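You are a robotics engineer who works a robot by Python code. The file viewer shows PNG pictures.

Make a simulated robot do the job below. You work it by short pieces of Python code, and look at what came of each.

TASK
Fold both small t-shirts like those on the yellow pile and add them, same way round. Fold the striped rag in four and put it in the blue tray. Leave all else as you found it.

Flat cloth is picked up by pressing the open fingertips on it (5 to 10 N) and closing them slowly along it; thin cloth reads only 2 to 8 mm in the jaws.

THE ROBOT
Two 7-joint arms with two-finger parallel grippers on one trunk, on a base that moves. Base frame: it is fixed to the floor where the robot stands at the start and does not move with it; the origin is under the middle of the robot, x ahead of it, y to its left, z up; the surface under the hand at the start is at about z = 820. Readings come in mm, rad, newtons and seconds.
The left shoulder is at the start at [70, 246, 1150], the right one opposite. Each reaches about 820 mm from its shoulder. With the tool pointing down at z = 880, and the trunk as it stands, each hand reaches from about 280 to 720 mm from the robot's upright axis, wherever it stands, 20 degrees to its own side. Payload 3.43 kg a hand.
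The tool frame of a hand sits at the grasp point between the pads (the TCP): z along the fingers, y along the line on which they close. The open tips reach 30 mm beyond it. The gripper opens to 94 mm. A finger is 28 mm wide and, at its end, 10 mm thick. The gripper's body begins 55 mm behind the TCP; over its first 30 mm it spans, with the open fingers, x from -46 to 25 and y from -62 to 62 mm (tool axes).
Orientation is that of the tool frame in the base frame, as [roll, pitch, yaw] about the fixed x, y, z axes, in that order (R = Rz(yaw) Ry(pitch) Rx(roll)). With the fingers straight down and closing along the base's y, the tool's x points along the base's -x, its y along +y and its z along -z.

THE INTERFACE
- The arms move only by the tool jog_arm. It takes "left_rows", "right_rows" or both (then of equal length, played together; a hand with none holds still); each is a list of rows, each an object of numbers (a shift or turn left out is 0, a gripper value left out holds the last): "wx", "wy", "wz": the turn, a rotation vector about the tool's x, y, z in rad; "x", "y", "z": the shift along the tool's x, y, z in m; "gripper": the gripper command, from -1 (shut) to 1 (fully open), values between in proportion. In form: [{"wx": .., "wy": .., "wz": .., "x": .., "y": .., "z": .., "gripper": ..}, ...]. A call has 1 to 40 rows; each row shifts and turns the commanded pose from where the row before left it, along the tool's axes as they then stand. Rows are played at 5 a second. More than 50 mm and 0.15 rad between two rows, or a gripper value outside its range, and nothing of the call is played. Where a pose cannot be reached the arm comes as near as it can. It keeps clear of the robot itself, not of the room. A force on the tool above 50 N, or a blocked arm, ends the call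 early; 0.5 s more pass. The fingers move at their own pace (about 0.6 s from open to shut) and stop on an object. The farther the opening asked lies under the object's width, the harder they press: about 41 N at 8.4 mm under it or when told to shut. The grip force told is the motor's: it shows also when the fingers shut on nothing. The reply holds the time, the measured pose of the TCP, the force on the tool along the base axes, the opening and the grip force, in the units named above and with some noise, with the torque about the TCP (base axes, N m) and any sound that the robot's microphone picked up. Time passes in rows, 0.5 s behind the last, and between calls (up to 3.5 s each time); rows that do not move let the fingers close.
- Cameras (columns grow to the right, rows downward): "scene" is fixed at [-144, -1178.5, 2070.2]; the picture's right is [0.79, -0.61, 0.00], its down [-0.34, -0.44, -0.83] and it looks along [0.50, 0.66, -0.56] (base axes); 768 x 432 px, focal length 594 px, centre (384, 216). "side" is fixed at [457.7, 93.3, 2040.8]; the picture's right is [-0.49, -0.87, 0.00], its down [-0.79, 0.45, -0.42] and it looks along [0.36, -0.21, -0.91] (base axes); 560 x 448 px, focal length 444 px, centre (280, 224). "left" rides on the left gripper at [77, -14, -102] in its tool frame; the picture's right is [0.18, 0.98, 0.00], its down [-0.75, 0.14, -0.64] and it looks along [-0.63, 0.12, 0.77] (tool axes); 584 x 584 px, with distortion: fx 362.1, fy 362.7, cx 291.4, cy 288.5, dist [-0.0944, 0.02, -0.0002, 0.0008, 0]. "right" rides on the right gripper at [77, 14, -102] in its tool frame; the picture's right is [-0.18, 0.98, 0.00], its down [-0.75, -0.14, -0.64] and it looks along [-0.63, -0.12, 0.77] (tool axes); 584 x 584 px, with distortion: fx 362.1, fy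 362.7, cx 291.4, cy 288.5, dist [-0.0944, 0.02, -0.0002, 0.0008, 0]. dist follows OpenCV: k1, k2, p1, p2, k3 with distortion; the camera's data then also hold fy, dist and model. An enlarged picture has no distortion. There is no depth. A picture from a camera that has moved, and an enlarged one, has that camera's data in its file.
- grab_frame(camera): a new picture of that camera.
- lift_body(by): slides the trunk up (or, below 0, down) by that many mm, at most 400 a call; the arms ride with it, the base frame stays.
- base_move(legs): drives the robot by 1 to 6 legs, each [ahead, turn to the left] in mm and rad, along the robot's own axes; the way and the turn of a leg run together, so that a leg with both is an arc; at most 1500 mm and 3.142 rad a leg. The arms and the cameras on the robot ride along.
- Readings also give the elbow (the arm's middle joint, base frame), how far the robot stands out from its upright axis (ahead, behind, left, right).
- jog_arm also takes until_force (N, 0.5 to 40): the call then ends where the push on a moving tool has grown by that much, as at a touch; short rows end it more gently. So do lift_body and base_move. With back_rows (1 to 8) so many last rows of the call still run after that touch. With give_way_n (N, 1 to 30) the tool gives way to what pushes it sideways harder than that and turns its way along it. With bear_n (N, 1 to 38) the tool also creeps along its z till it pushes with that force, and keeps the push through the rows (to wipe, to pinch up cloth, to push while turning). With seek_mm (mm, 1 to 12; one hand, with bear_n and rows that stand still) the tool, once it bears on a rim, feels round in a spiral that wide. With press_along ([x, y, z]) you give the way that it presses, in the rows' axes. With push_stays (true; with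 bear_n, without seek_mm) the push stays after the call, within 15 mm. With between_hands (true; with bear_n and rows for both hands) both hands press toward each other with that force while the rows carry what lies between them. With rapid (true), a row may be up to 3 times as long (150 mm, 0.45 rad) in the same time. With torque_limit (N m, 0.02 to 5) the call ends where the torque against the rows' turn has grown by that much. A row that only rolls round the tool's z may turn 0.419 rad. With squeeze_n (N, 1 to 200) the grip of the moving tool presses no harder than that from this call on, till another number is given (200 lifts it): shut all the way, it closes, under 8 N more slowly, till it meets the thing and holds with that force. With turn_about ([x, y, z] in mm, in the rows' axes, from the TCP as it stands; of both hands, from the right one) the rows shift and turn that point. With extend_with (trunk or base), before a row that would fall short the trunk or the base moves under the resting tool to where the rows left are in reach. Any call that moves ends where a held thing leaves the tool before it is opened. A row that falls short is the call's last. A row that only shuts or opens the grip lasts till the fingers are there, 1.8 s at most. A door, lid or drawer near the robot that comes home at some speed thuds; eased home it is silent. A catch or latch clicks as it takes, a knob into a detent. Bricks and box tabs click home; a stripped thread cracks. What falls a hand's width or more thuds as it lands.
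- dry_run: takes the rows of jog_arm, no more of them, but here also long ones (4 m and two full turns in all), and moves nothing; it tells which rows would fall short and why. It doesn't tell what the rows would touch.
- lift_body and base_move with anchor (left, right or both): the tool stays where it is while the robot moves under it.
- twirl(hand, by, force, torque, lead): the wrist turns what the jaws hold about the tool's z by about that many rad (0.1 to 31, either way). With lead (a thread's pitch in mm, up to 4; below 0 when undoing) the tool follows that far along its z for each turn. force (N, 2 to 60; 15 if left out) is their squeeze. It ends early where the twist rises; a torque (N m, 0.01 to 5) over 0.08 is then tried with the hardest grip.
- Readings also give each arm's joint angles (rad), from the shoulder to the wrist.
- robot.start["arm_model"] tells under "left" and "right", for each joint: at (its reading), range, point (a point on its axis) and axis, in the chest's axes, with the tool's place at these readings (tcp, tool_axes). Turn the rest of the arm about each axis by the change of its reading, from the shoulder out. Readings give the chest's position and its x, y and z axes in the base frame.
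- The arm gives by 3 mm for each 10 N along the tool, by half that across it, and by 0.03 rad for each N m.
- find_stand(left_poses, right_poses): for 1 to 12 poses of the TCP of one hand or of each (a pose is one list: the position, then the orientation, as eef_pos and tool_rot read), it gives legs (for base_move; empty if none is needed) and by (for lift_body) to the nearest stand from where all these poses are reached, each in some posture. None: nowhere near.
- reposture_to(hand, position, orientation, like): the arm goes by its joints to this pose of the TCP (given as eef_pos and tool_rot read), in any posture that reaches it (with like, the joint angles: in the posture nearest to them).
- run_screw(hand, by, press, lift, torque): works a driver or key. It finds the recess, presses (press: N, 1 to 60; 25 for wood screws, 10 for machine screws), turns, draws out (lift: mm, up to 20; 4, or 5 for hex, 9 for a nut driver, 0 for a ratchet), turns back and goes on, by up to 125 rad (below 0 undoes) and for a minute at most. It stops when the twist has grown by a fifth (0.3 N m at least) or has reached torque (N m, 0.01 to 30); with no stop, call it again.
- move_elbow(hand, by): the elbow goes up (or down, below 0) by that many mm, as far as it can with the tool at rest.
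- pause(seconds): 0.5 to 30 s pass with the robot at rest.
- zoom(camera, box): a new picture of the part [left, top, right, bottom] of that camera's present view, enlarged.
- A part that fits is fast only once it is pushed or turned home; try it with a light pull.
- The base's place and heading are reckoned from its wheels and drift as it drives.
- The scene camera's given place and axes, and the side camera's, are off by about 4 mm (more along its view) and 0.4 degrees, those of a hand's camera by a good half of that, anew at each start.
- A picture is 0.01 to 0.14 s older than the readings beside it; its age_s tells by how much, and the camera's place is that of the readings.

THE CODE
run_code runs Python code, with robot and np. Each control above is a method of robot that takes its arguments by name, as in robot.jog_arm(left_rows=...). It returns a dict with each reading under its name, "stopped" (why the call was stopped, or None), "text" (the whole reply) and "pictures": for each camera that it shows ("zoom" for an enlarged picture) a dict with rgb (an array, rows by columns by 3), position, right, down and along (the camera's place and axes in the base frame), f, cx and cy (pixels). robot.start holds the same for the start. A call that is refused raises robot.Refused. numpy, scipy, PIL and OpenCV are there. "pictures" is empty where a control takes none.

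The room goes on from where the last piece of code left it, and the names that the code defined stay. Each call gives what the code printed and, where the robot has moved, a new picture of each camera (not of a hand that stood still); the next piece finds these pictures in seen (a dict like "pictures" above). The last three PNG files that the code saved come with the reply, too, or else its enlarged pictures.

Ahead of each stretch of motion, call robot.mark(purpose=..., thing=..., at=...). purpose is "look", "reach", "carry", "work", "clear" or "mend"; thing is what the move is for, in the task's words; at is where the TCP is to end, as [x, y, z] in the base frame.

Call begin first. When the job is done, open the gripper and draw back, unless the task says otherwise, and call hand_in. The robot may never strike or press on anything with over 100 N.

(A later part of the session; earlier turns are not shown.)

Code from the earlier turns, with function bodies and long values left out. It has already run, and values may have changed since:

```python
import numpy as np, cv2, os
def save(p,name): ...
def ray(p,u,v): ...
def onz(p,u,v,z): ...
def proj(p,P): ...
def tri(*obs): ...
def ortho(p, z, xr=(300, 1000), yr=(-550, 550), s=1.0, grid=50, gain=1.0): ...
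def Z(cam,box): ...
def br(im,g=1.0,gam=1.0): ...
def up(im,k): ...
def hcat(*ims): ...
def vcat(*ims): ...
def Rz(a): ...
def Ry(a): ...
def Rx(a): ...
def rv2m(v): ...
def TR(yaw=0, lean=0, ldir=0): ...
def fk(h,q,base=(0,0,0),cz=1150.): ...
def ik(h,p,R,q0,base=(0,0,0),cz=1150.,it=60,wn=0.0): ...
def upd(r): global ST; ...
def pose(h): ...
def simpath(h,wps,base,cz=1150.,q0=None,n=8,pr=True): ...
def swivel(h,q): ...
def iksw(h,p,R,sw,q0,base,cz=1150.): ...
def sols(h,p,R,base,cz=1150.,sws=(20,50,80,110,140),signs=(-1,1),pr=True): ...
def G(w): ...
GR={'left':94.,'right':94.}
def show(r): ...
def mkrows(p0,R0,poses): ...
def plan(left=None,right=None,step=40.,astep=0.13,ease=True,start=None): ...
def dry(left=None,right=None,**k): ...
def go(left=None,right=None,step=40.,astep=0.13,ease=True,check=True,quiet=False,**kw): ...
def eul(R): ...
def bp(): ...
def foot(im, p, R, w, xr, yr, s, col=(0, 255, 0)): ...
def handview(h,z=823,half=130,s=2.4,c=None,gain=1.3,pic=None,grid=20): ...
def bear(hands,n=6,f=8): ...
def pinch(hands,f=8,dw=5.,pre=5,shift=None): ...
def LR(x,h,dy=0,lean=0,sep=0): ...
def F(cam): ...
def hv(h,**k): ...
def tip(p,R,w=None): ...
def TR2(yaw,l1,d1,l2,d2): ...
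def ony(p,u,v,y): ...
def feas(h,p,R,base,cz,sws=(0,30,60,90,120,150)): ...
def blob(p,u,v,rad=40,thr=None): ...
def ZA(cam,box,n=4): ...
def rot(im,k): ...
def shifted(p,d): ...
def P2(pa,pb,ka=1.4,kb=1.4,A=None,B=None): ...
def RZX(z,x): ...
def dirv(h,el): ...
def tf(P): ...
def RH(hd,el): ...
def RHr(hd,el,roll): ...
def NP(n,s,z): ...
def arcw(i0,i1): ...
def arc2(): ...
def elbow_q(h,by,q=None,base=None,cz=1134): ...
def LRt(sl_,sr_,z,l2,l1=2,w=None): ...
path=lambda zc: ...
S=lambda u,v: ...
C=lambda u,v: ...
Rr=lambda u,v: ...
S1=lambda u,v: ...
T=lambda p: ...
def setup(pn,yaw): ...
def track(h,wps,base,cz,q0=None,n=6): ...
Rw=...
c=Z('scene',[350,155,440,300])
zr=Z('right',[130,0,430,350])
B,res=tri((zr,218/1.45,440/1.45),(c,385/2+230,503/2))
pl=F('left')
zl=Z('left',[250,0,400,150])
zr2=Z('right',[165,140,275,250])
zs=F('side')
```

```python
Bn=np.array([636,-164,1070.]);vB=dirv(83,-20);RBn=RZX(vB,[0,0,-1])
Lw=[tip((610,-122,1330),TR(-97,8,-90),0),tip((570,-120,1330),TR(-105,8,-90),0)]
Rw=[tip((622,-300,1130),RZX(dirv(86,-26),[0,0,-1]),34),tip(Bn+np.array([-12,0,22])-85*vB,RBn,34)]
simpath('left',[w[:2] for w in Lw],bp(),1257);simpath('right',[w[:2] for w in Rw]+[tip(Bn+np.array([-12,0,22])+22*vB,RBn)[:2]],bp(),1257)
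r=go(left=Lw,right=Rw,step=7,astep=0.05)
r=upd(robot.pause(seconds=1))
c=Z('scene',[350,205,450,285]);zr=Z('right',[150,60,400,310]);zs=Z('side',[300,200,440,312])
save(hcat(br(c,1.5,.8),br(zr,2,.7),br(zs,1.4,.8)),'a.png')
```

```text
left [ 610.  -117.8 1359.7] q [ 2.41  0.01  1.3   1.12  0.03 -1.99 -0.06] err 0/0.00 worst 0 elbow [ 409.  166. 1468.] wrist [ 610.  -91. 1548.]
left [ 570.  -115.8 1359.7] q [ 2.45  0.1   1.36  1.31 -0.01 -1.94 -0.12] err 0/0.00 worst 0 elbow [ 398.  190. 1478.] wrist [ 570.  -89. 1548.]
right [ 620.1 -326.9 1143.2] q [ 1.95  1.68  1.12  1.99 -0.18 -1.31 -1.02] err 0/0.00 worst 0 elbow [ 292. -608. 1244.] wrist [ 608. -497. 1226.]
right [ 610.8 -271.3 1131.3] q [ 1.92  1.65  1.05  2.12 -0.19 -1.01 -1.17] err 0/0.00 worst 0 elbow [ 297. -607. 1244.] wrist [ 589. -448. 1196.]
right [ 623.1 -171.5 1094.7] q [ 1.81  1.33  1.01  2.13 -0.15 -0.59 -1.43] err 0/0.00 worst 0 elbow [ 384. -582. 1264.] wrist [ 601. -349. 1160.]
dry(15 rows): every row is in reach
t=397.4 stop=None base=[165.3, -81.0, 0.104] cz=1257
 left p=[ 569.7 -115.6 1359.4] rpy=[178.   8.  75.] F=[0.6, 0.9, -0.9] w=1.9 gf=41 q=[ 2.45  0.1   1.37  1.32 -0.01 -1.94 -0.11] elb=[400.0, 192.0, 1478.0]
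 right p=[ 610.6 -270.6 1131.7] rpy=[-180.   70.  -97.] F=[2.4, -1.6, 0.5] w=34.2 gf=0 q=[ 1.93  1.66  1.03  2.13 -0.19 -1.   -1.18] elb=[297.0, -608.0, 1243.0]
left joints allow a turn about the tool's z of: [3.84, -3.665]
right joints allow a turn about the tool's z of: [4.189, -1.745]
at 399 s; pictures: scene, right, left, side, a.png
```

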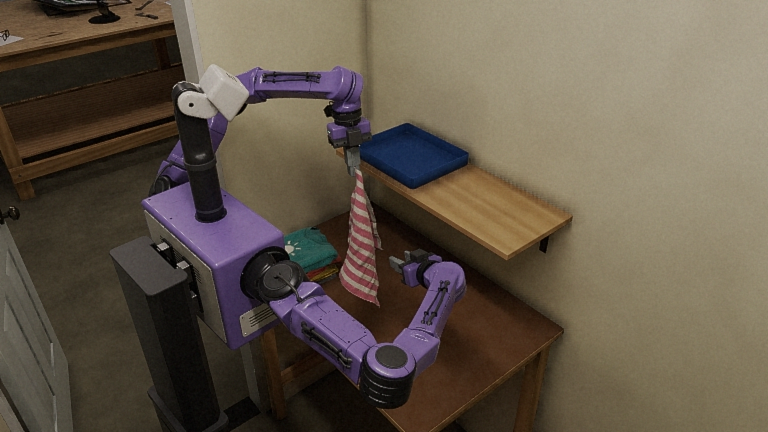

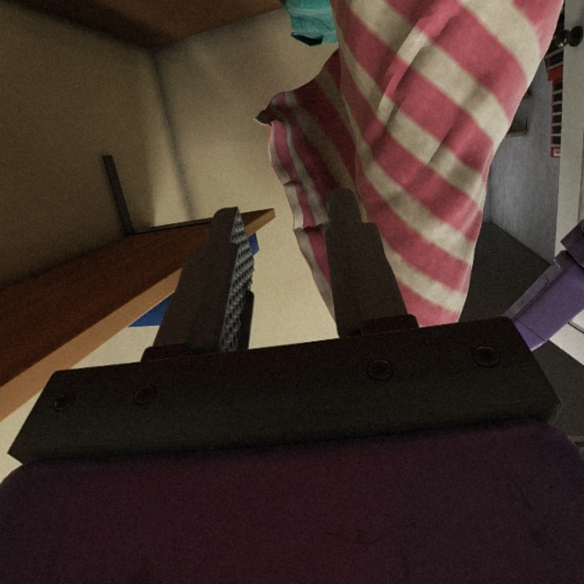

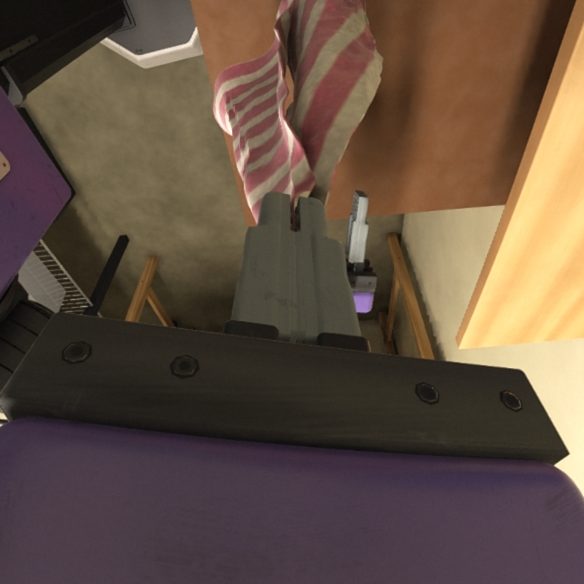

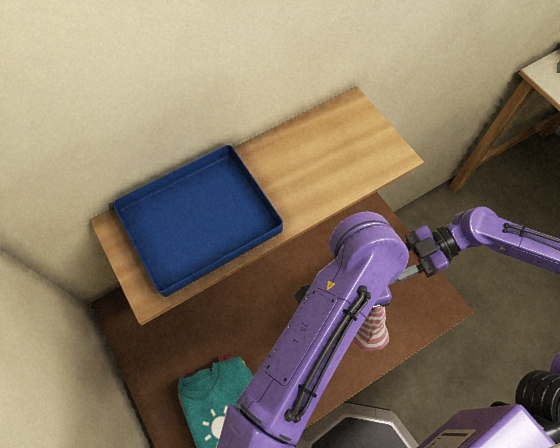

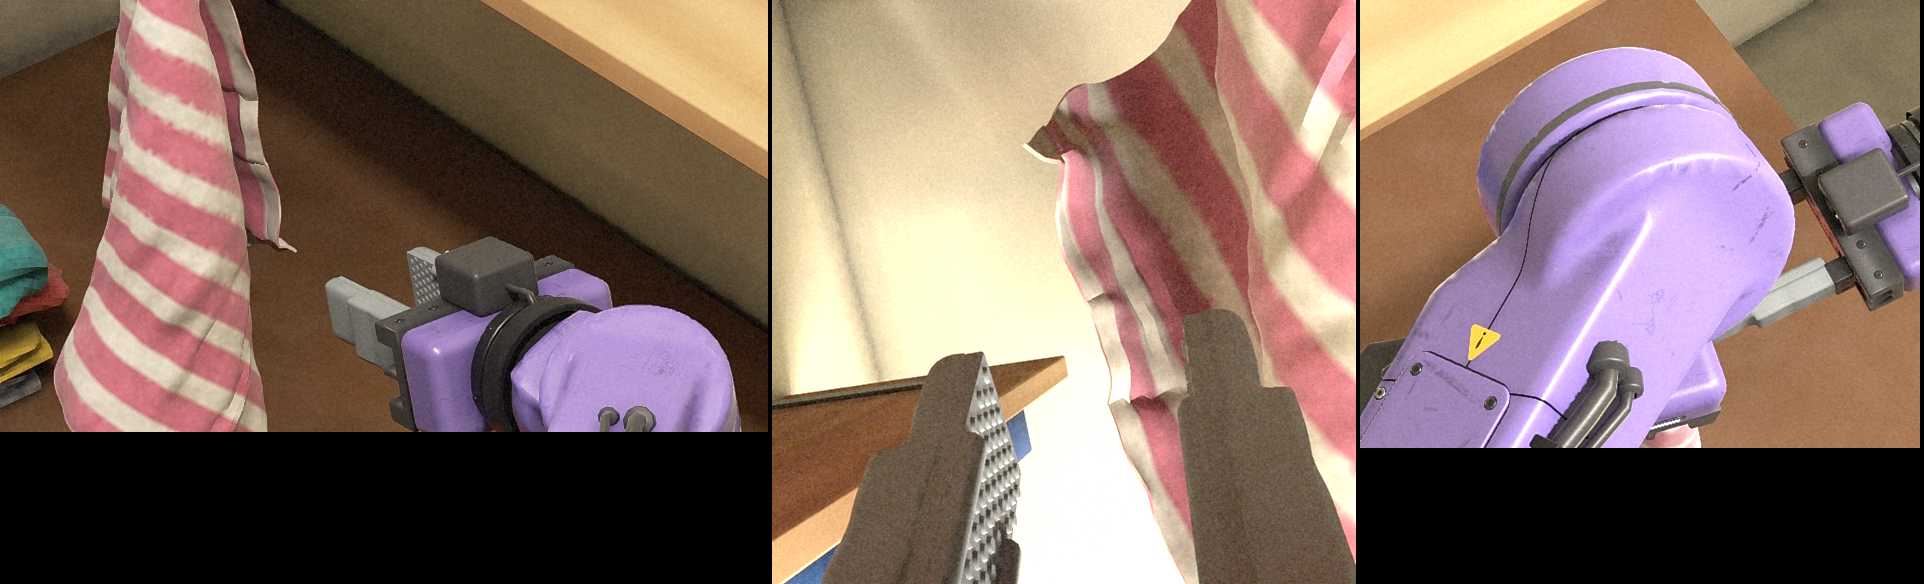

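```python
c=ZA('scene',[365,225,425,275],4);zr=ZA('right',[220,80,360,220],3);zl=ZA('left',[300,20,420,140],2)
pt,Rt=pose('right')
tips=np.array([pt+Rt@np.array([x,y,30.]) for x in(-14,14) for y in(-17.1,17.1)])
uv=proj(c,tips);print(uv)
im=br(up(c['rgb'],1.5),1.7,.8).copy()
for q_ in uv: cv2.circle(im,(int(q_[0]*1.5),int(q_[1]*1.5)),3,(0,255,0),-1)
save(im,'a.png');save(hcat(br(up(zr['rgb'],1.3),2.2,.7),br(up(zl['rgb'],1.3),1.3,.8)),'b.png')
```

```text
[[431.4 227.9]
 [333.1 263.7]
 [446.5 314.1]
 [348.9 350.5]]
at 400 s; pictures: a.png, b.png
```

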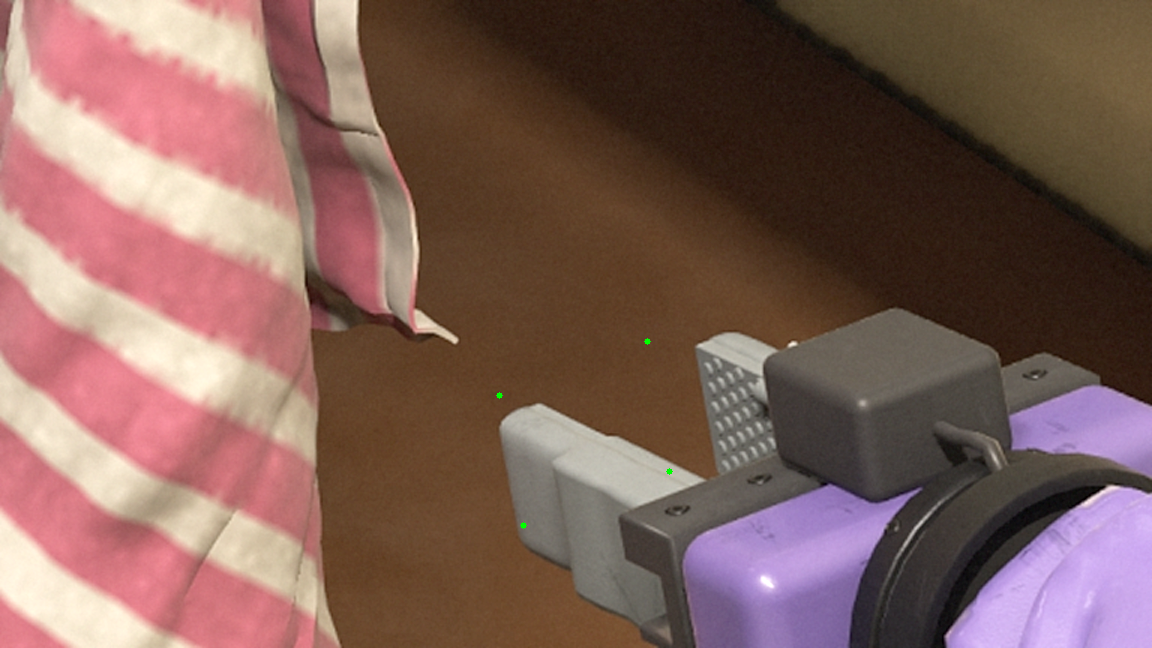

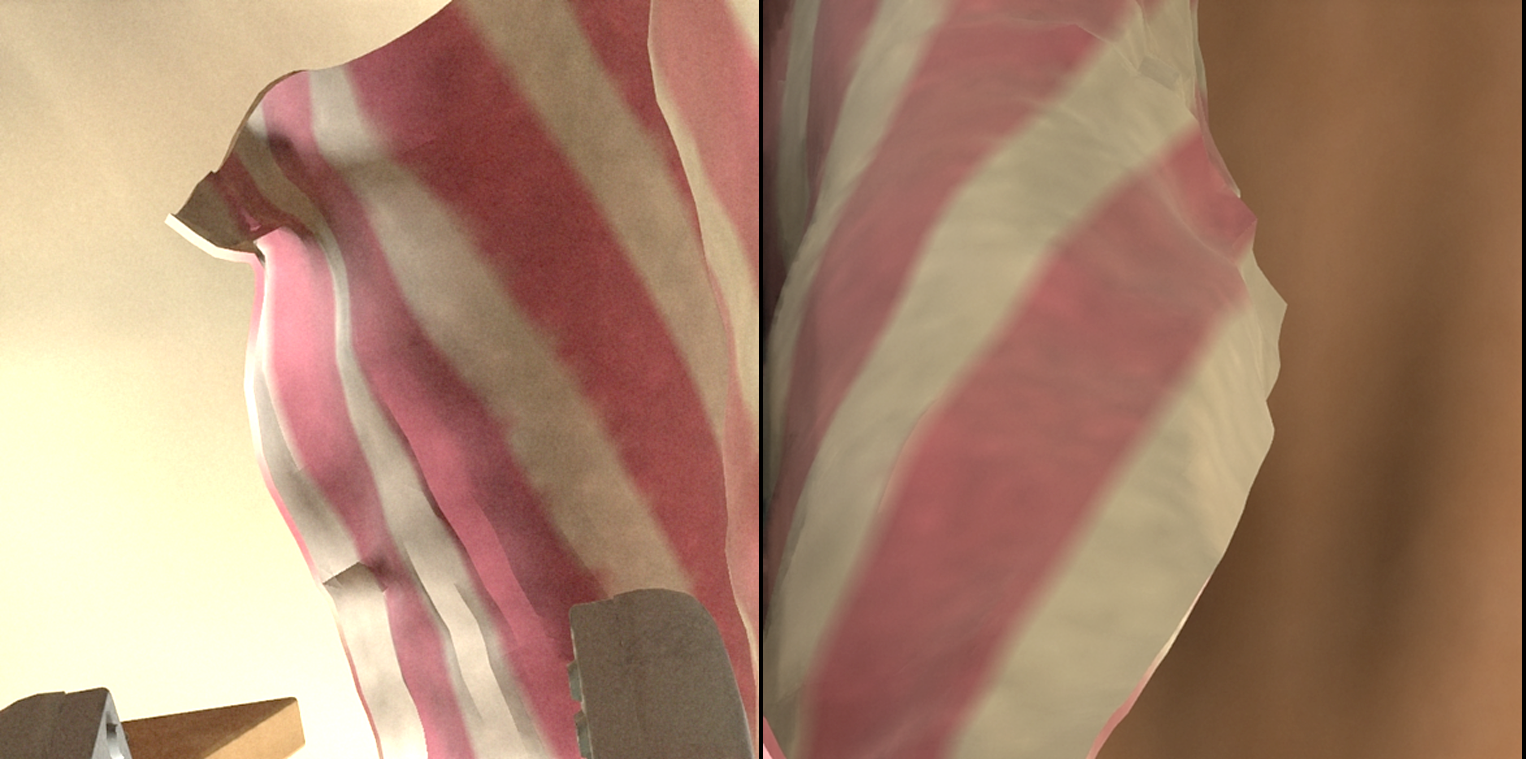

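```python
Cc=lambda u,v:(c,(u-47)/1.5,(v-7)/1.5);Rr=lambda u,v:(zr,u/1.3,v/1.3)
tp=pt+30*Rt[:,2]
for nm,a_1,b_1 in [('corner',(458,343),(167,217)),('crease',(413,330),(252,258)),('bulge',(417,240),(247,420)),('crease2',(380,133),(323,583)),('in1',(388,312),(270,250)),('in2',(312,275),(320,238)),('in1 up',(343,130),(385,592))]:
    p,res=tri(Cc(*a_1),Rr(*b_1));print(nm,p,res,(Rt.T@(p-tp)).round(1))
```

```text
corner [ 652.4 -135.8 1062.8] [0.0, 0.0] [ 17.9 -24.6 124.2]
crease [ 642.9 -132.8 1069.1] [0.3, 0.3] [ 11.4 -14.8 123.8]
bulge [ 648.4 -127.8 1088. ] [0.8, 0.8] [ -8.3 -19.7 122.9]
crease2 [ 645.  -118.4 1111.7] [0.0, 0.0] [-33.6 -15.1 123.3]
in1 [ 642.9 -123.4 1068. ] [0.1, 0.1] [  9.3 -13.6 133. ]
in2 [ 640.4  -99.9 1065.4] [0.3, 0.3] [  4.1  -8.2 155.6]
in1 up [ 636.9 -116.  1114.6] [0.2, 0.2] [-36.8  -6.7 123.5]
at 400 s; pictures: none, as the robot has not moved
```

```python
tB2=tp+Rt@np.array([4,-14.5,146.]);vB=dirv(98,-20);RB2=RZX(vB,[0,0,-1]);print(tB2)
Rw=[tip(tB2-65*vB,RB2,34),tip(tB2,RB2,32)]
r=go(right=Rw,step=[20,14],astep=0.07,quiet=True)
z0=Z('right',[200,110,380,290])
save(br(z0,2.2,.7),'a.png');show(r)
c=Z('scene',[355,215,425,275]);save(br(c,1.7,.8),'b.png')
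```

```text
[ 645.5 -109.6 1068.6]
dry(11 rows): every row is in reach
t=402.8 stop=None base=[165.3, -81.0, 0.104] cz=1258
 left p=[ 570.  -115.7 1359.2] rpy=[178.   8.  75.] F=[0.4, 0.8, -0.7] w=1.9 gf=41 q=[ 2.45  0.1   1.37  1.32 -0.01 -1.94 -0.11] elb=[400.0, 192.0, 1478.0]
 right p=[ 649.1 -138.2 1078.3] rpy=[-180.   70.  -82.] F=[2.9, -1.4, 0.0] w=31.2 gf=0 q=[ 1.7   1.05  1.1   1.84  0.06 -0.89 -1.51] elb=[454.0, -538.0, 1266.0]
right joints allow a turn about the tool's z of: [5.061, -2.094]
at 403 s; pictures: scene, right, side, a.png, b.png
```

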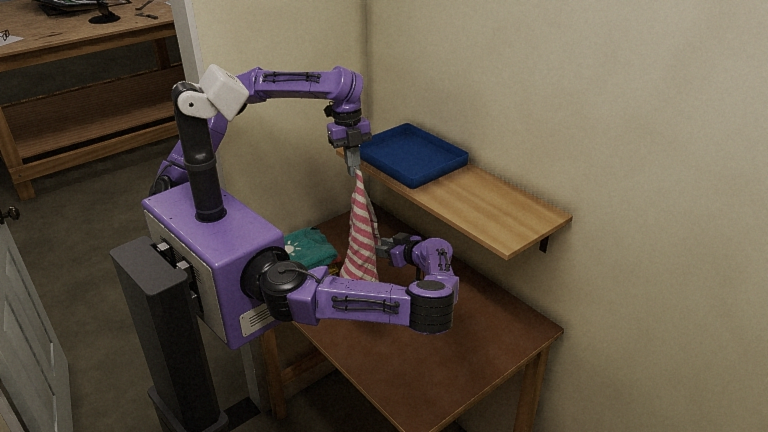

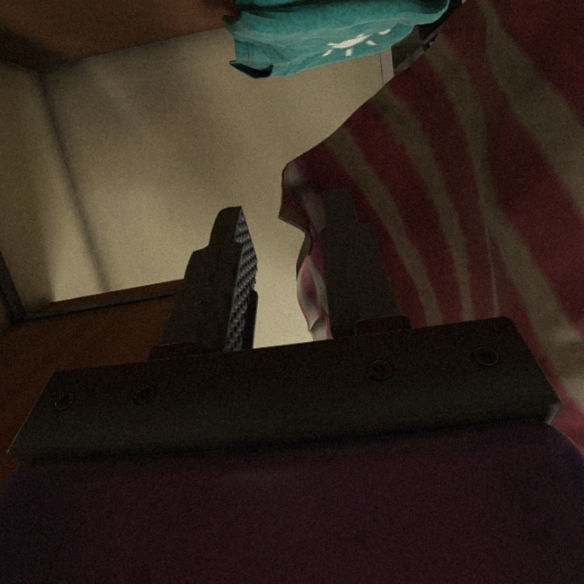

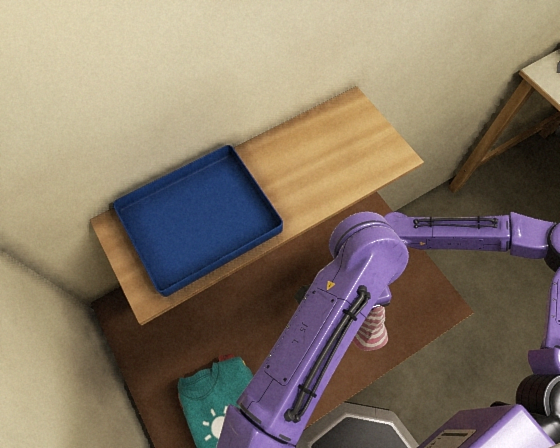

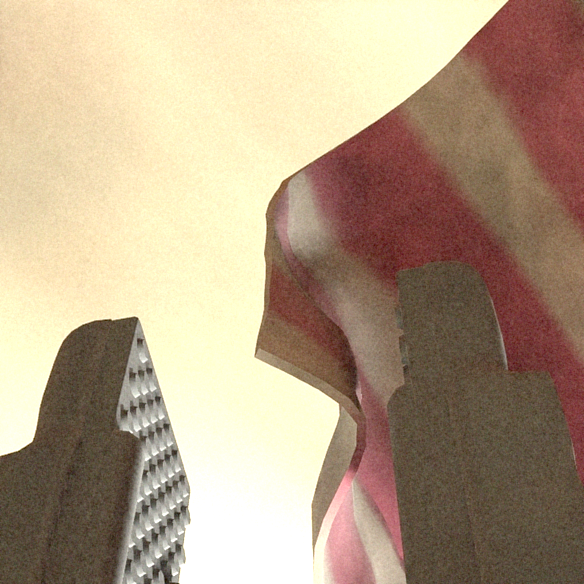

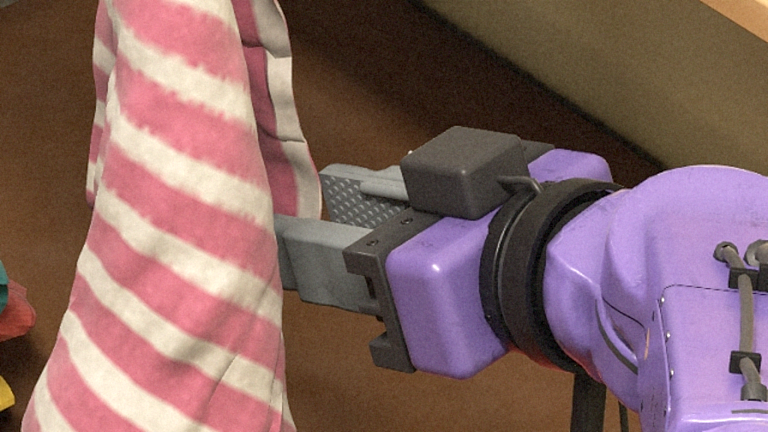

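```python
pt,Rt=pose('right');tp=pt+30*Rt[:,2]
z0=ZA('right',[200,110,380,290],3);c=ZA('scene',[365,225,425,275],3)
for nm,uv,z in [('corner',(255,355),1062.8),('crease',(357,415),1069.1)]:
    p=onz(z0,*uv,z);print(nm,p,(Rt.T@(p-tp)).round(1))
tips=np.array([pt+Rt@np.array([x,y,30.]) for x in(-14,14) for y in(-15.6,15.6)])
im=br(up(c['rgb'],1.5),1.7,.8).copy()
for q_ in proj(c,tips): cv2.circle(im,(int(q_[0]*1.5+47),int(q_[1]*1.5+7)),3,(0,255,0),-1)
save(hcat(im,br(z0,2.2,.7)),'a.png')
```

```text
corner [ 649.1 -106.5 1062.8] [ 3.7 -4.4  4.8]
crease [ 638.7 -127.6 1069.1] [  4.5   8.8 -15.6]
at 403 s; pictures: a.png
```

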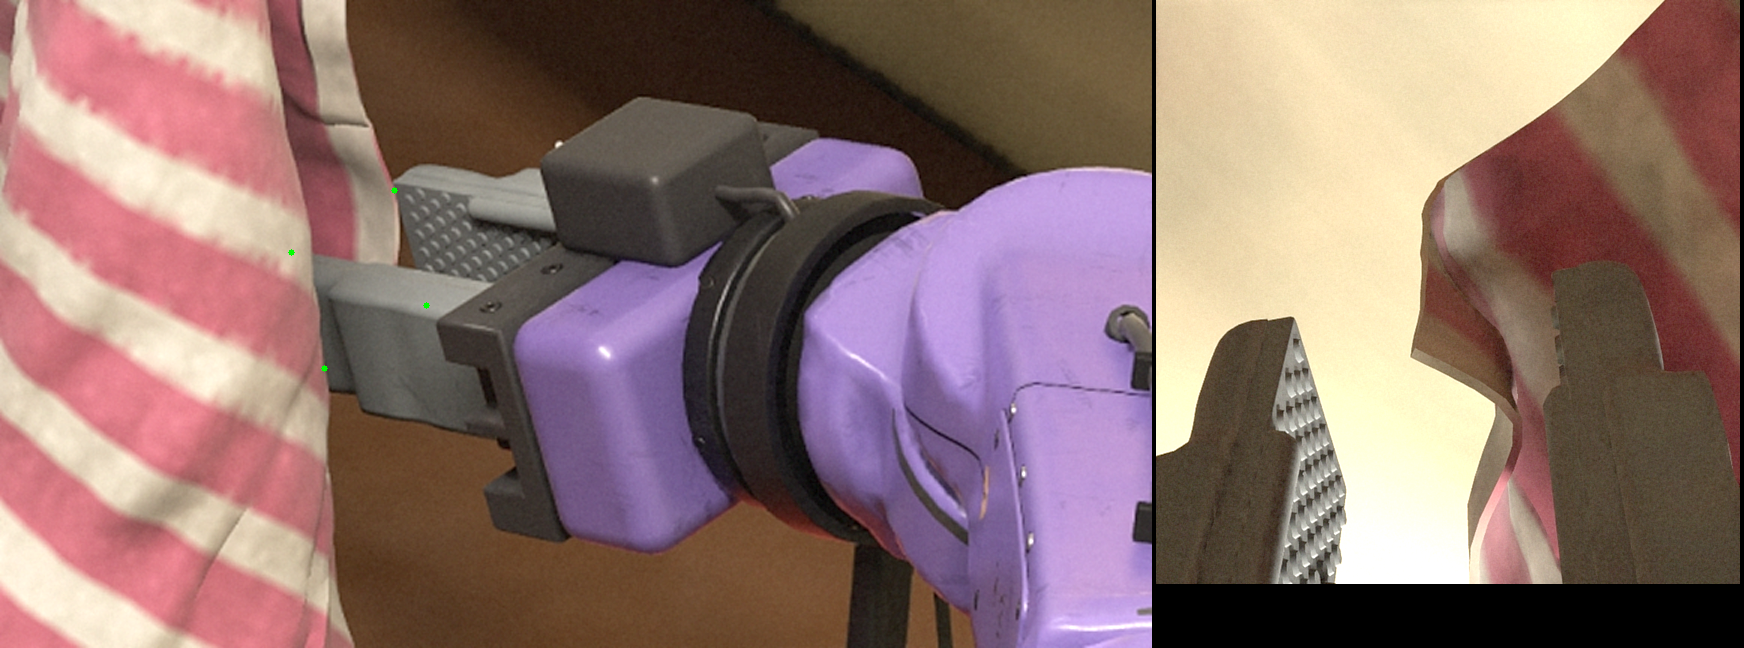

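```python
r=upd(robot.jog_arm(right_rows=[{'gripper':G(14),'y':0.003},{'gripper':-1},{'z':0.0}]));GR['right']=0.;show(r)
z0=Z('right',[200,110,380,290]);c=Z('scene',[365,225,425,275])
save(hcat(br(c,1.7,.8),br(z0,2.2,.7)),'a.png')
b_=bp()
def both(xc,z,lean,half=147,yc=-165,yl=0):
    return tip((xc,yc+half,z),TR(-90+yl,lean,0),0),tip((xc,yc-half,z),TR(450+yl,lean,0),0)
for base in (b_,(b_[0],b_[1],-0.1)):
    W=[both(540,1290,8,140),both(400,1180,10),both(385,1130,10),both(470,990,25),both(600,930,35),both(735,915,40),both(640,950,42),both(540,905,50),both(482,842,58)]
    print(base);simpath('left',[w[0][:2] for w in W],base,1258,n=5);simpath('right',[w[1][:2] for w in W],base,1258,n=5)
```

```text
t=403.4 stop=None base=[165.3, -81.0, 0.104] cz=1258
 left p=[ 569.9 -115.6 1359.3] rpy=[178.   8.  75.] F=[0.1, 0.8, -0.7] w=1.9 gf=42 q=[ 2.45  0.1   1.37  1.32 -0.01 -1.94 -0.11] elb=[400.0, 192.0, 1478.0]
 right p=[ 646.3 -138.9 1078.2] rpy=[-180.   70.  -82.] F=[2.8, -1.3, 0.6] w=1.9 gf=42 q=[ 1.7   1.06  1.09  1.85  0.06 -0.89 -1.51] elb=[452.0, -539.0, 1266.0]
right joints allow a turn about the tool's z of: [5.236, -2.094]
(165.3, -81.0, 0.104)
left [ 535.8  -25.  1319.7] q [ 2.62  0.39  1.25  1.79 -0.19 -1.78  0.11] err 0/0.00 worst 0 elbow [ 348.  269. 1495.] wrist [ 509.  -25. 1508.]
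left [ 394.8  -18.  1209.5] q [ 2.73  0.5   1.33  2.42 -0.36 -1.38  0.35] err 0/0.00 worst 0 elbow [ 310.  297. 1500.] wrist [ 362.  -18. 1397.]
left [ 379.8  -18.  1159.5] q [ 2.69  0.43  1.3   2.51 -0.53 -1.21  0.43] err 3/0.00 worst 3 elbow [ 326.  278. 1502.] wrist [ 349.  -19. 1348.]
left [ 457.3  -18.  1017.2] q [ 2.54 -0.09  0.9   2.48 -1.62 -0.81  1.05] err 0/0.00 worst 13 elbow [ 389.  142. 1485.] wrist [ 377.  -18. 1189.]
left [582.8 -18.  954.6] q [ 2.25 -0.21  0.62  2.13 -2.01 -0.83  1.18] err 0/0.00 worst 0 elbow [ 448.  119. 1416.] wrist [ 474.  -18. 1110.]
left [715.7 -18.  938. ] q [ 2.07 -0.25  0.46  1.68 -2.02 -0.63  0.91] err 0/0.00 worst 0 elbow [ 473.  114. 1368.] wrist [ 594.  -18. 1084.]
left [619.9 -18.  972.3] q [ 2.26 -0.21  0.6   2.08 -2.07 -0.89  1.22] err 0/0.00 worst 0 elbow [ 448.  120. 1416.] wrist [ 493.  -18. 1113.]
left [517.  -18.  924.3] q [ 2.03 -0.37  0.62  2.24 -2.04 -1.5   1.76] err 0/0.00 worst 0 elbow [ 467.   77. 1354.] wrist [ 371.  -18. 1046.]
left [456.6 -18.  857.9] q [ 1.52 -0.37  0.48  2.1  -1.96 -2.13  2.04] err 0/0.00 worst 0 elbow [ 483.   83. 1218.] wrist [295. -18. 959.]
right [ 535.8 -305.  1319.7] q [ 2.97  1.13  0.91  2.14 -0.13 -2.22  0.22] err 0/0.00 worst 0 elbow [ 329. -565. 1396.] wrist [ 509. -305. 1508.]
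right [ 394.8 -312.  1209.5] q [ 2.96  1.66  1.09  2.51  0.16 -2.57  0.78] err 75/0.19 worst 75 elbow [ 304. -606. 1257.] wrist [ 418. -357. 1452.]
right [ 379.8 -312.  1159.5] q [ 1.68  1.99  2.24  2.51 -0.16 -2.2   0.19] err 134/0.31 worst 134 elbow [ 190. -601. 1266.] wrist [ 418. -417. 1429.]
right [ 457.3 -312.  1017.2] q [ 0.82  1.95  1.86  2.51 -1.95 -1.22  0.03] err 176/0.31 worst 210 elbow [ 236. -602. 1319.] wrist [ 474. -419. 1168.]
right [ 582.8 -312.   954.6] q [ 0.61  1.46  1.93  2.49 -2.37 -1.33  0.22] err 0/0.00 worst 131 elbow [ 332. -597. 1216.] wrist [ 474. -312. 1110.]
right [ 715.7 -312.   938. ] q [ 0.72  1.17  1.98  2.05 -2.35 -1.21 -0.03] err 0/0.00 worst 0 elbow [ 386. -563. 1163.] wrist [ 594. -312. 1084.]
right [ 619.9 -312.   972.3] q [ 0.63  1.43  1.96  2.44 -2.46 -1.31  0.22] err 0/0.00 worst 0 elbow [ 339. -595. 1209.] wrist [ 493. -312. 1113.]
right [ 517.  -312.   924.3] q [ 1.9   0.79  0.09  2.51 -2.85 -1.71  1.46] err 16/0.04 worst 17 elbow [ 485. -500. 1297.] wrist [ 381. -316. 1036.]
right [ 456.6 -312.   857.9] q [ 1.32  0.74  0.27  2.34 -2.86 -2.23  1.77] err 0/0.00 worst 5 elbow [ 483. -487. 1175.] wrist [ 295. -312.  959.]
(165.3, -81.0, -0.1)
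left [ 535.8  -25.  1319.7] q [ 2.73  0.6   1.14  1.96 -0.17 -1.84  0.26] err 0/0.00 worst 0 elbow [ 386.  286. 1486.] wrist [ 509.  -25. 1508.]
left [ 394.8  -18.  1209.5] q [ 2.81  0.66  1.29  2.51 -0.29 -1.47  0.53] err 9/0.01 worst 9 elbow [ 363.  304. 1487.] wrist [ 366.  -21. 1402.]
left [ 379.8  -18.  1159.5] q [ 2.2   0.62  1.61  2.51 -0.56 -1.73  1.01] err 41/0.08 worst 41 elbow [ 476.  279. 1409.] wrist [ 375.  -39. 1369.]
left [ 457.3  -18.  1017.2] q [ 0.9   0.64  1.71  2.51 -1.43 -2.65  1.3 ] err 27/0.08 worst 47 elbow [ 471.  287. 1106.] wrist [ 402.  -34. 1175.]
left [582.8 -18.  954.6] q [ 0.69  0.74  1.86  2.29 -2.21 -2.03  0.54] err 0/0.00 worst 14 elbow [ 431.  314. 1083.] wrist [ 474.  -18. 1110.]
left [715.7 -18.  938. ] q [ 0.83  0.65  1.87  1.89 -2.35 -1.63  0.23] err 0/0.00 worst 0 elbow [ 463.  291. 1098.] wrist [ 594.  -18. 1084.]
left [619.9 -18.  972.3] q [ 0.73  0.73  1.87  2.25 -2.32 -1.96  0.48] err 0/0.00 worst 0 elbow [ 438.  312. 1089.] wrist [ 493.  -18. 1113.]
left [517.  -18.  924.3] q [ 0.52  0.74  1.59  2.36 -2.77 -2.08  0.74] err 0/0.00 worst 0 elbow [ 393.  317. 1055.] wrist [ 371.  -18. 1046.]
left [456.6 -18.  857.9] q [ 0.67  0.59  1.11  2.16 -2.84 -2.3   1.24] err 0/0.00 worst 0 elbow [ 421.  280. 1050.] wrist [295. -18. 959.]
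right [ 535.8 -305.  1319.7] q [ 2.93  0.77  0.83  1.99 -0.19 -1.83 -0.22] err 0/0.00 worst 0 elbow [ 258. -525. 1471.] wrist [ 509. -305. 1508.]
right [ 394.8 -312.  1209.5] q [ 2.74  1.32  1.14  2.51 -0.29 -2.01  0.27] err 48/0.10 worst 48 elbow [ 232. -610. 1344.] wrist [ 396. -330. 1429.]
right [ 379.8 -312.  1159.5] q [ 1.89  1.43  1.81  2.51 -0.44 -2.11  0.37] err 87/0.20 worst 87 elbow [ 246. -620. 1286.] wrist [ 424. -356. 1391.]
right [ 457.3 -312.  1017.2] q [ 0.86  1.37  1.9   2.51 -1.84 -1.67  0.18] err 85/0.18 worst 105 elbow [ 252. -617. 1211.] wrist [ 444. -346. 1164.]
right [ 582.8 -312.   954.6] q [ 0.73  1.12  1.9   2.33 -2.27 -1.45  0.04] err 0/0.00 worst 57 elbow [ 292. -591. 1152.] wrist [ 474. -312. 1110.]
right [ 715.7 -312.   938. ] q [ 0.84  0.84  1.92  1.86 -2.32 -1.26 -0.19] err 0/0.00 worst 0 elbow [ 356. -546. 1123.] wrist [ 594. -312. 1084.]
right [ 619.9 -312.   972.3] q [ 0.74  1.08  1.93  2.28 -2.37 -1.4   0.02] err 0/0.00 worst 0 elbow [ 302. -586. 1147.] wrist [ 493. -312. 1113.]
right [ 517.  -312.   924.3] q [ 1.75  0.87  0.45  2.46 -2.86 -1.5   1.04] err 0/0.00 worst 0 elbow [ 387. -564. 1267.] wrist [ 371. -312. 1046.]
right [ 456.6 -312.   857.9] q [ 1.44  0.52  0.29  2.3  -2.86 -2.03  1.64] err 0/0.00 worst 0 elbow [ 445. -494. 1198.] wrist [ 295. -312.  959.]
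at 404 s; pictures: scene, right, side, a.png
```

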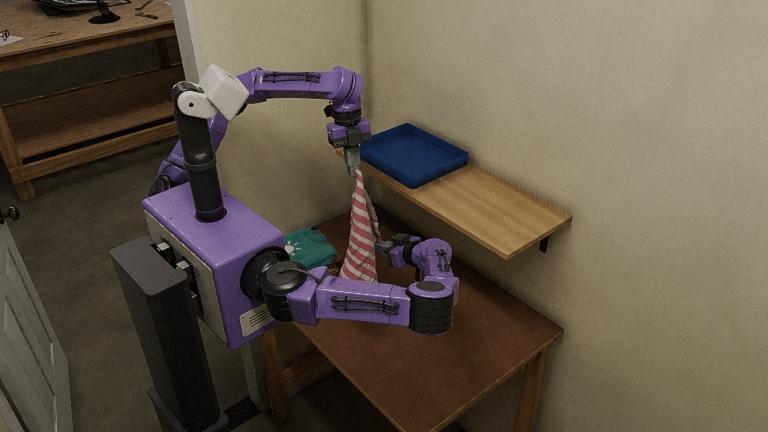

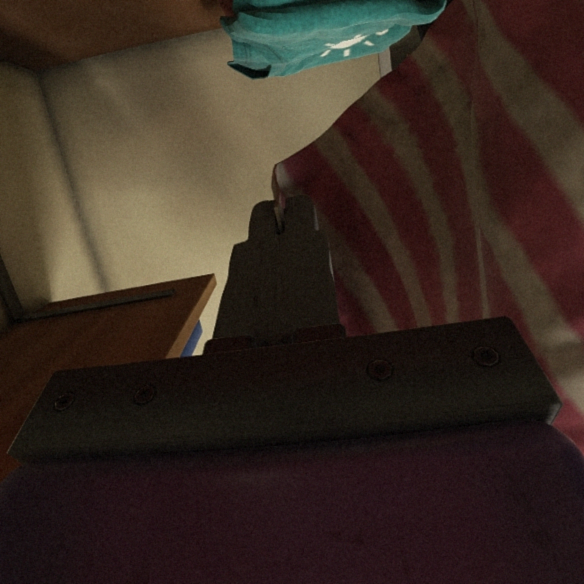

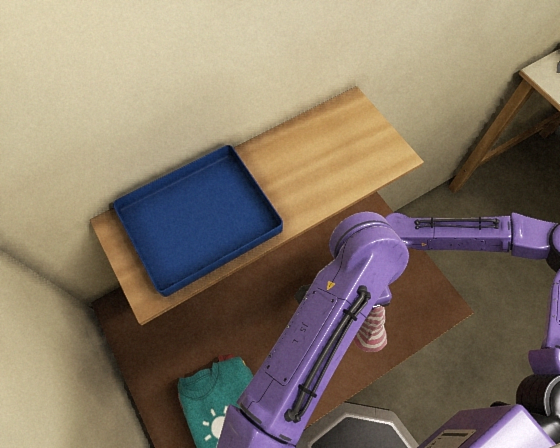

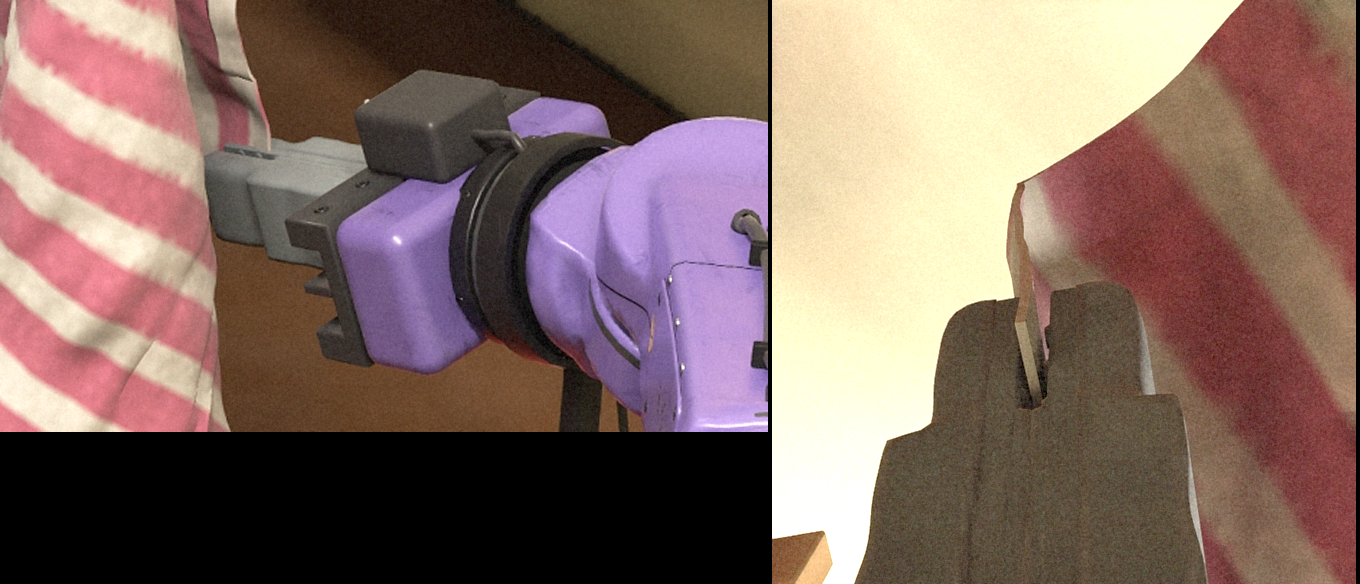

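```python
robot.mark(purpose='work',thing='striped rag: spread it between the hands',at=[570,-300,1230])
Lw=[tip((570,-75,1300),TR(-100,5,-90),0),tip((570,-35,1245),TR(-94,2,-90),0),tip((570,-28,1200),TR(-90,0,0),0)]
Rw=[tip((625,-205,1095),TR(455,52,95),0),tip((592,-275,1150),TR(452,25,92),0),tip((570,-296,1200),TR(450,0,0),0)]
for a_1,b_1 in zip(Lw,Rw): print(np.linalg.norm((a_1[0]+30*a_1[1][:,2])-(b_1[0]+30*b_1[1][:,2])))
simpath('left',[w[:2] for w in Lw],bp(),1258);simpath('right',[w[:2] for w in Rw],bp(),1258);print(track('left',[w[:2] for w in Lw],bp(),1258))
r=go(left=Lw,right=Rw,step=16,astep=0.08)
r=upd(robot.pause(seconds=1));show(r)
c=Z('scene',[290,170,470,340]);zs=Z('side',[270,200,450,400])
save(hcat(br(c,1.6,.8),br(zs,1.4,.8)),'a.png')
```

```text
248.89756929307285
259.0540484146117
268.0
left [ 570.   -72.4 1329.9] q [ 2.46  0.22  1.31  1.49 -0.07 -1.89 -0.07] err 0/0.00 worst 0 elbow [ 393.  227. 1476.] wrist [ 570.  -56. 1519.]
left [ 570.  -34. 1275.] q [ 2.44  0.33  1.22  1.68 -0.2  -1.77 -0.02] err 0/0.00 worst 0 elbow [ 392.  258. 1467.] wrist [ 570.  -27. 1465.]
left [ 570.  -28. 1230.] q [ 2.4   0.33  1.17  1.77 -0.31 -1.67  0.03] err 0/0.00 worst 0 elbow [ 400.  259. 1460.] wrist [ 570.  -28. 1420.]
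right [ 627.1 -228.6 1113.5] q [ 2.12  1.31  0.89  2.01 -0.34 -1.09 -0.99] err 0/0.00 worst 0 elbow [ 381. -581. 1293.] wrist [ 640. -378. 1230.]
right [ 592.4 -287.7 1177.2] q [ 2.49  1.39  0.89  2.15 -0.53 -1.64 -0.3 ] err 0/0.00 worst 0 elbow [ 349. -592. 1306.] wrist [ 595. -368. 1349.]
right [ 570. -296. 1230.] q [ 2.69  1.13  0.88  2.15 -0.36 -2.02  0.09] err 0/0.00 worst 0 elbow [ 367. -560. 1380.] wrist [ 570. -296. 1420.]
(np.float64(119.69269429479456), array([ 400.,  259., 1460.]))
dry(19 rows): every row is in reach
t=408.2 stop=None base=[165.3, -81.0, 0.104] cz=1256
 left p=[ 571.1  -27.3 1229.3] rpy=[180.   0.  90.] F=[-0.1, 0.2, 0.2] w=1.9 gf=41 q=[ 2.41  0.34  1.18  1.78 -0.31 -1.66  0.04] elb=[400.0, 261.0, 1458.0]
 right p=[ 571.7 -296.2 1230.9] rpy=[180.   0. -90.] F=[0.1, 0.1, -0.1] w=1.9 gf=42 q=[ 2.69  1.13  0.88  2.15 -0.35 -2.02  0.09] elb=[368.0, -561.1, 1379.0]
left joints allow a turn about the tool's z of: [4.014, -3.665]
right joints allow a turn about the tool's z of: [3.142, -3.84]
t=409.4 stop=None base=[165.3, -81.0, 0.104] cz=1256
 left p=[ 571.   -27.4 1229.5] rpy=[180.   0.  90.] F=[-0.4, 0.1, -0.1] w=1.9 gf=41 q=[ 2.41  0.34  1.18  1.78 -0.31 -1.66  0.04] elb=[400.0, 261.0, 1458.0]
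 right p=[ 571.6 -296.  1230.8] rpy=[180.   0. -90.] F=[0.1, -0.1, -0.1] w=1.9 gf=41 q=[ 2.69  1.13  0.88  2.15 -0.35 -2.02  0.09] elb=[368.0, -561.1, 1379.0]
at 410 s; pictures: scene, right, left, side, a.png
```

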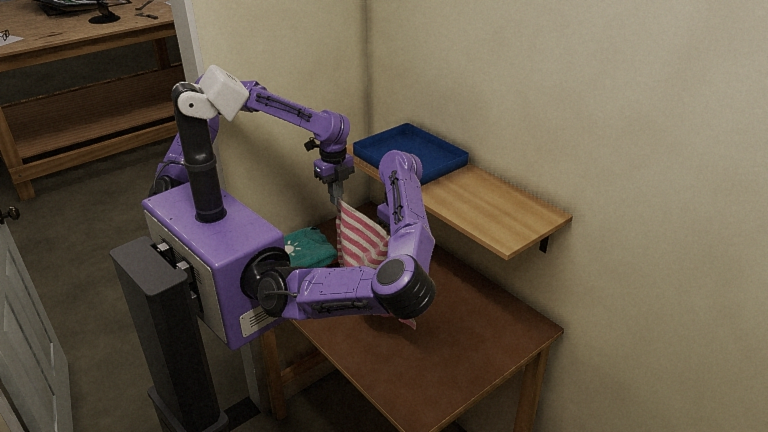

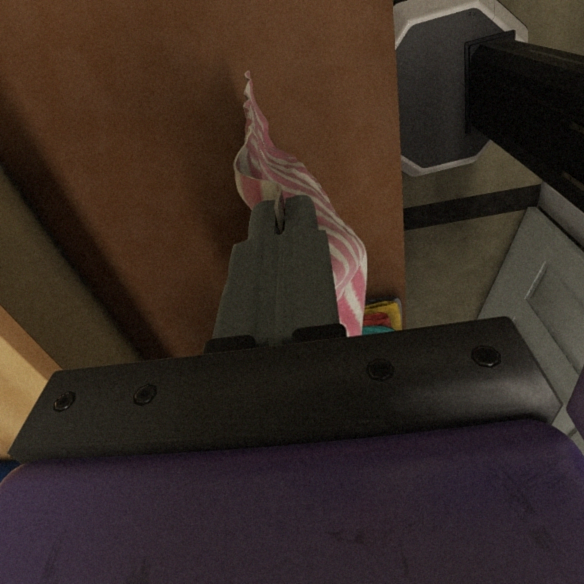

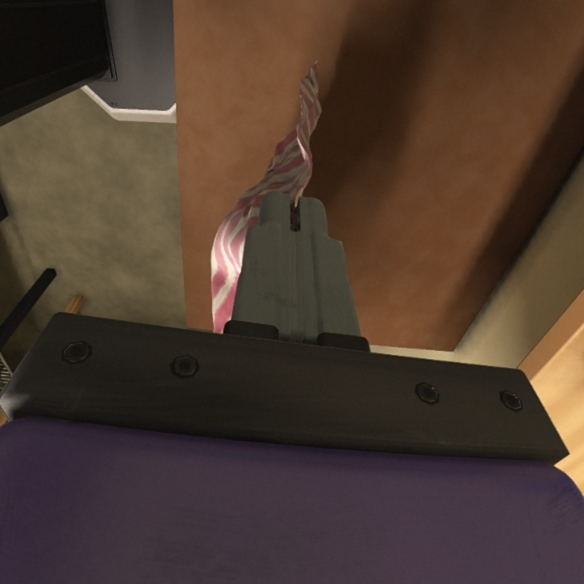

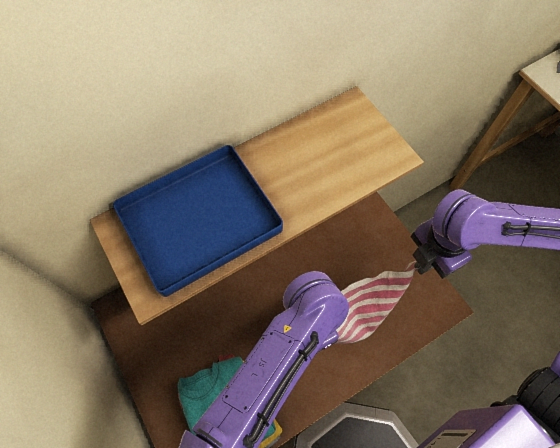

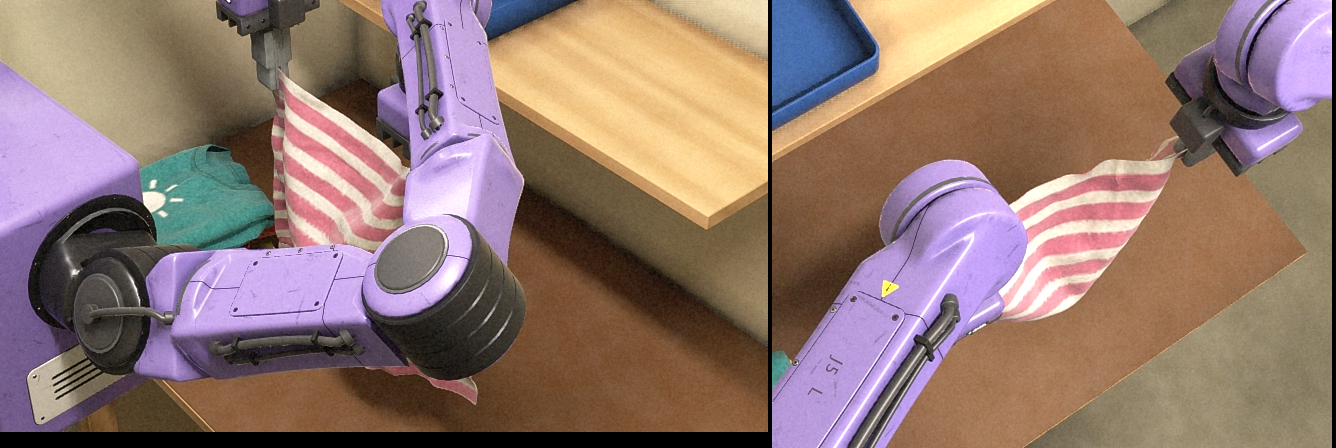

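```python
r=go(left=[tip((570,-18,1200),TR(-90),0)],right=[tip((570,-306,1200),TR(450),0)],step=3,quiet=True)
r=upd(robot.pause(seconds=1));show(r)
c=Z('scene',[290,170,470,340]);zs=Z('side',[270,200,450,400]);pr=F('right');pl=F('left')
save(hcat(br(c,1.6,.8),br(zs,1.4,.8)),'a.png');save(hcat(br(pl,1.5,.8),br(pr,1.8,.8)),'b.png')
```

```text
dry(5 rows): every row is in reach
t=414.7 stop=None base=[165.3, -81.0, 0.104] cz=1256
 left p=[ 570.4  -18.2 1230.1] rpy=[-180.   -0.   90.] F=[0.1, -0.2, -0.8] w=1.9 gf=41 q=[ 2.41  0.36  1.17  1.79 -0.3  -1.68  0.03] elb=[398.0, 267.0, 1458.0]
 right p=[ 570.2 -305.4 1230.3] rpy=[180.  -0. -90.] F=[-0.3, -0.4, 0.1] w=1.9 gf=41 q=[ 2.71  1.15  0.86  2.16 -0.35 -2.05  0.1 ] elb=[364.0, -565.0, 1374.0]
at 415 s; pictures: scene, right, left, side, a.png, b.png
```

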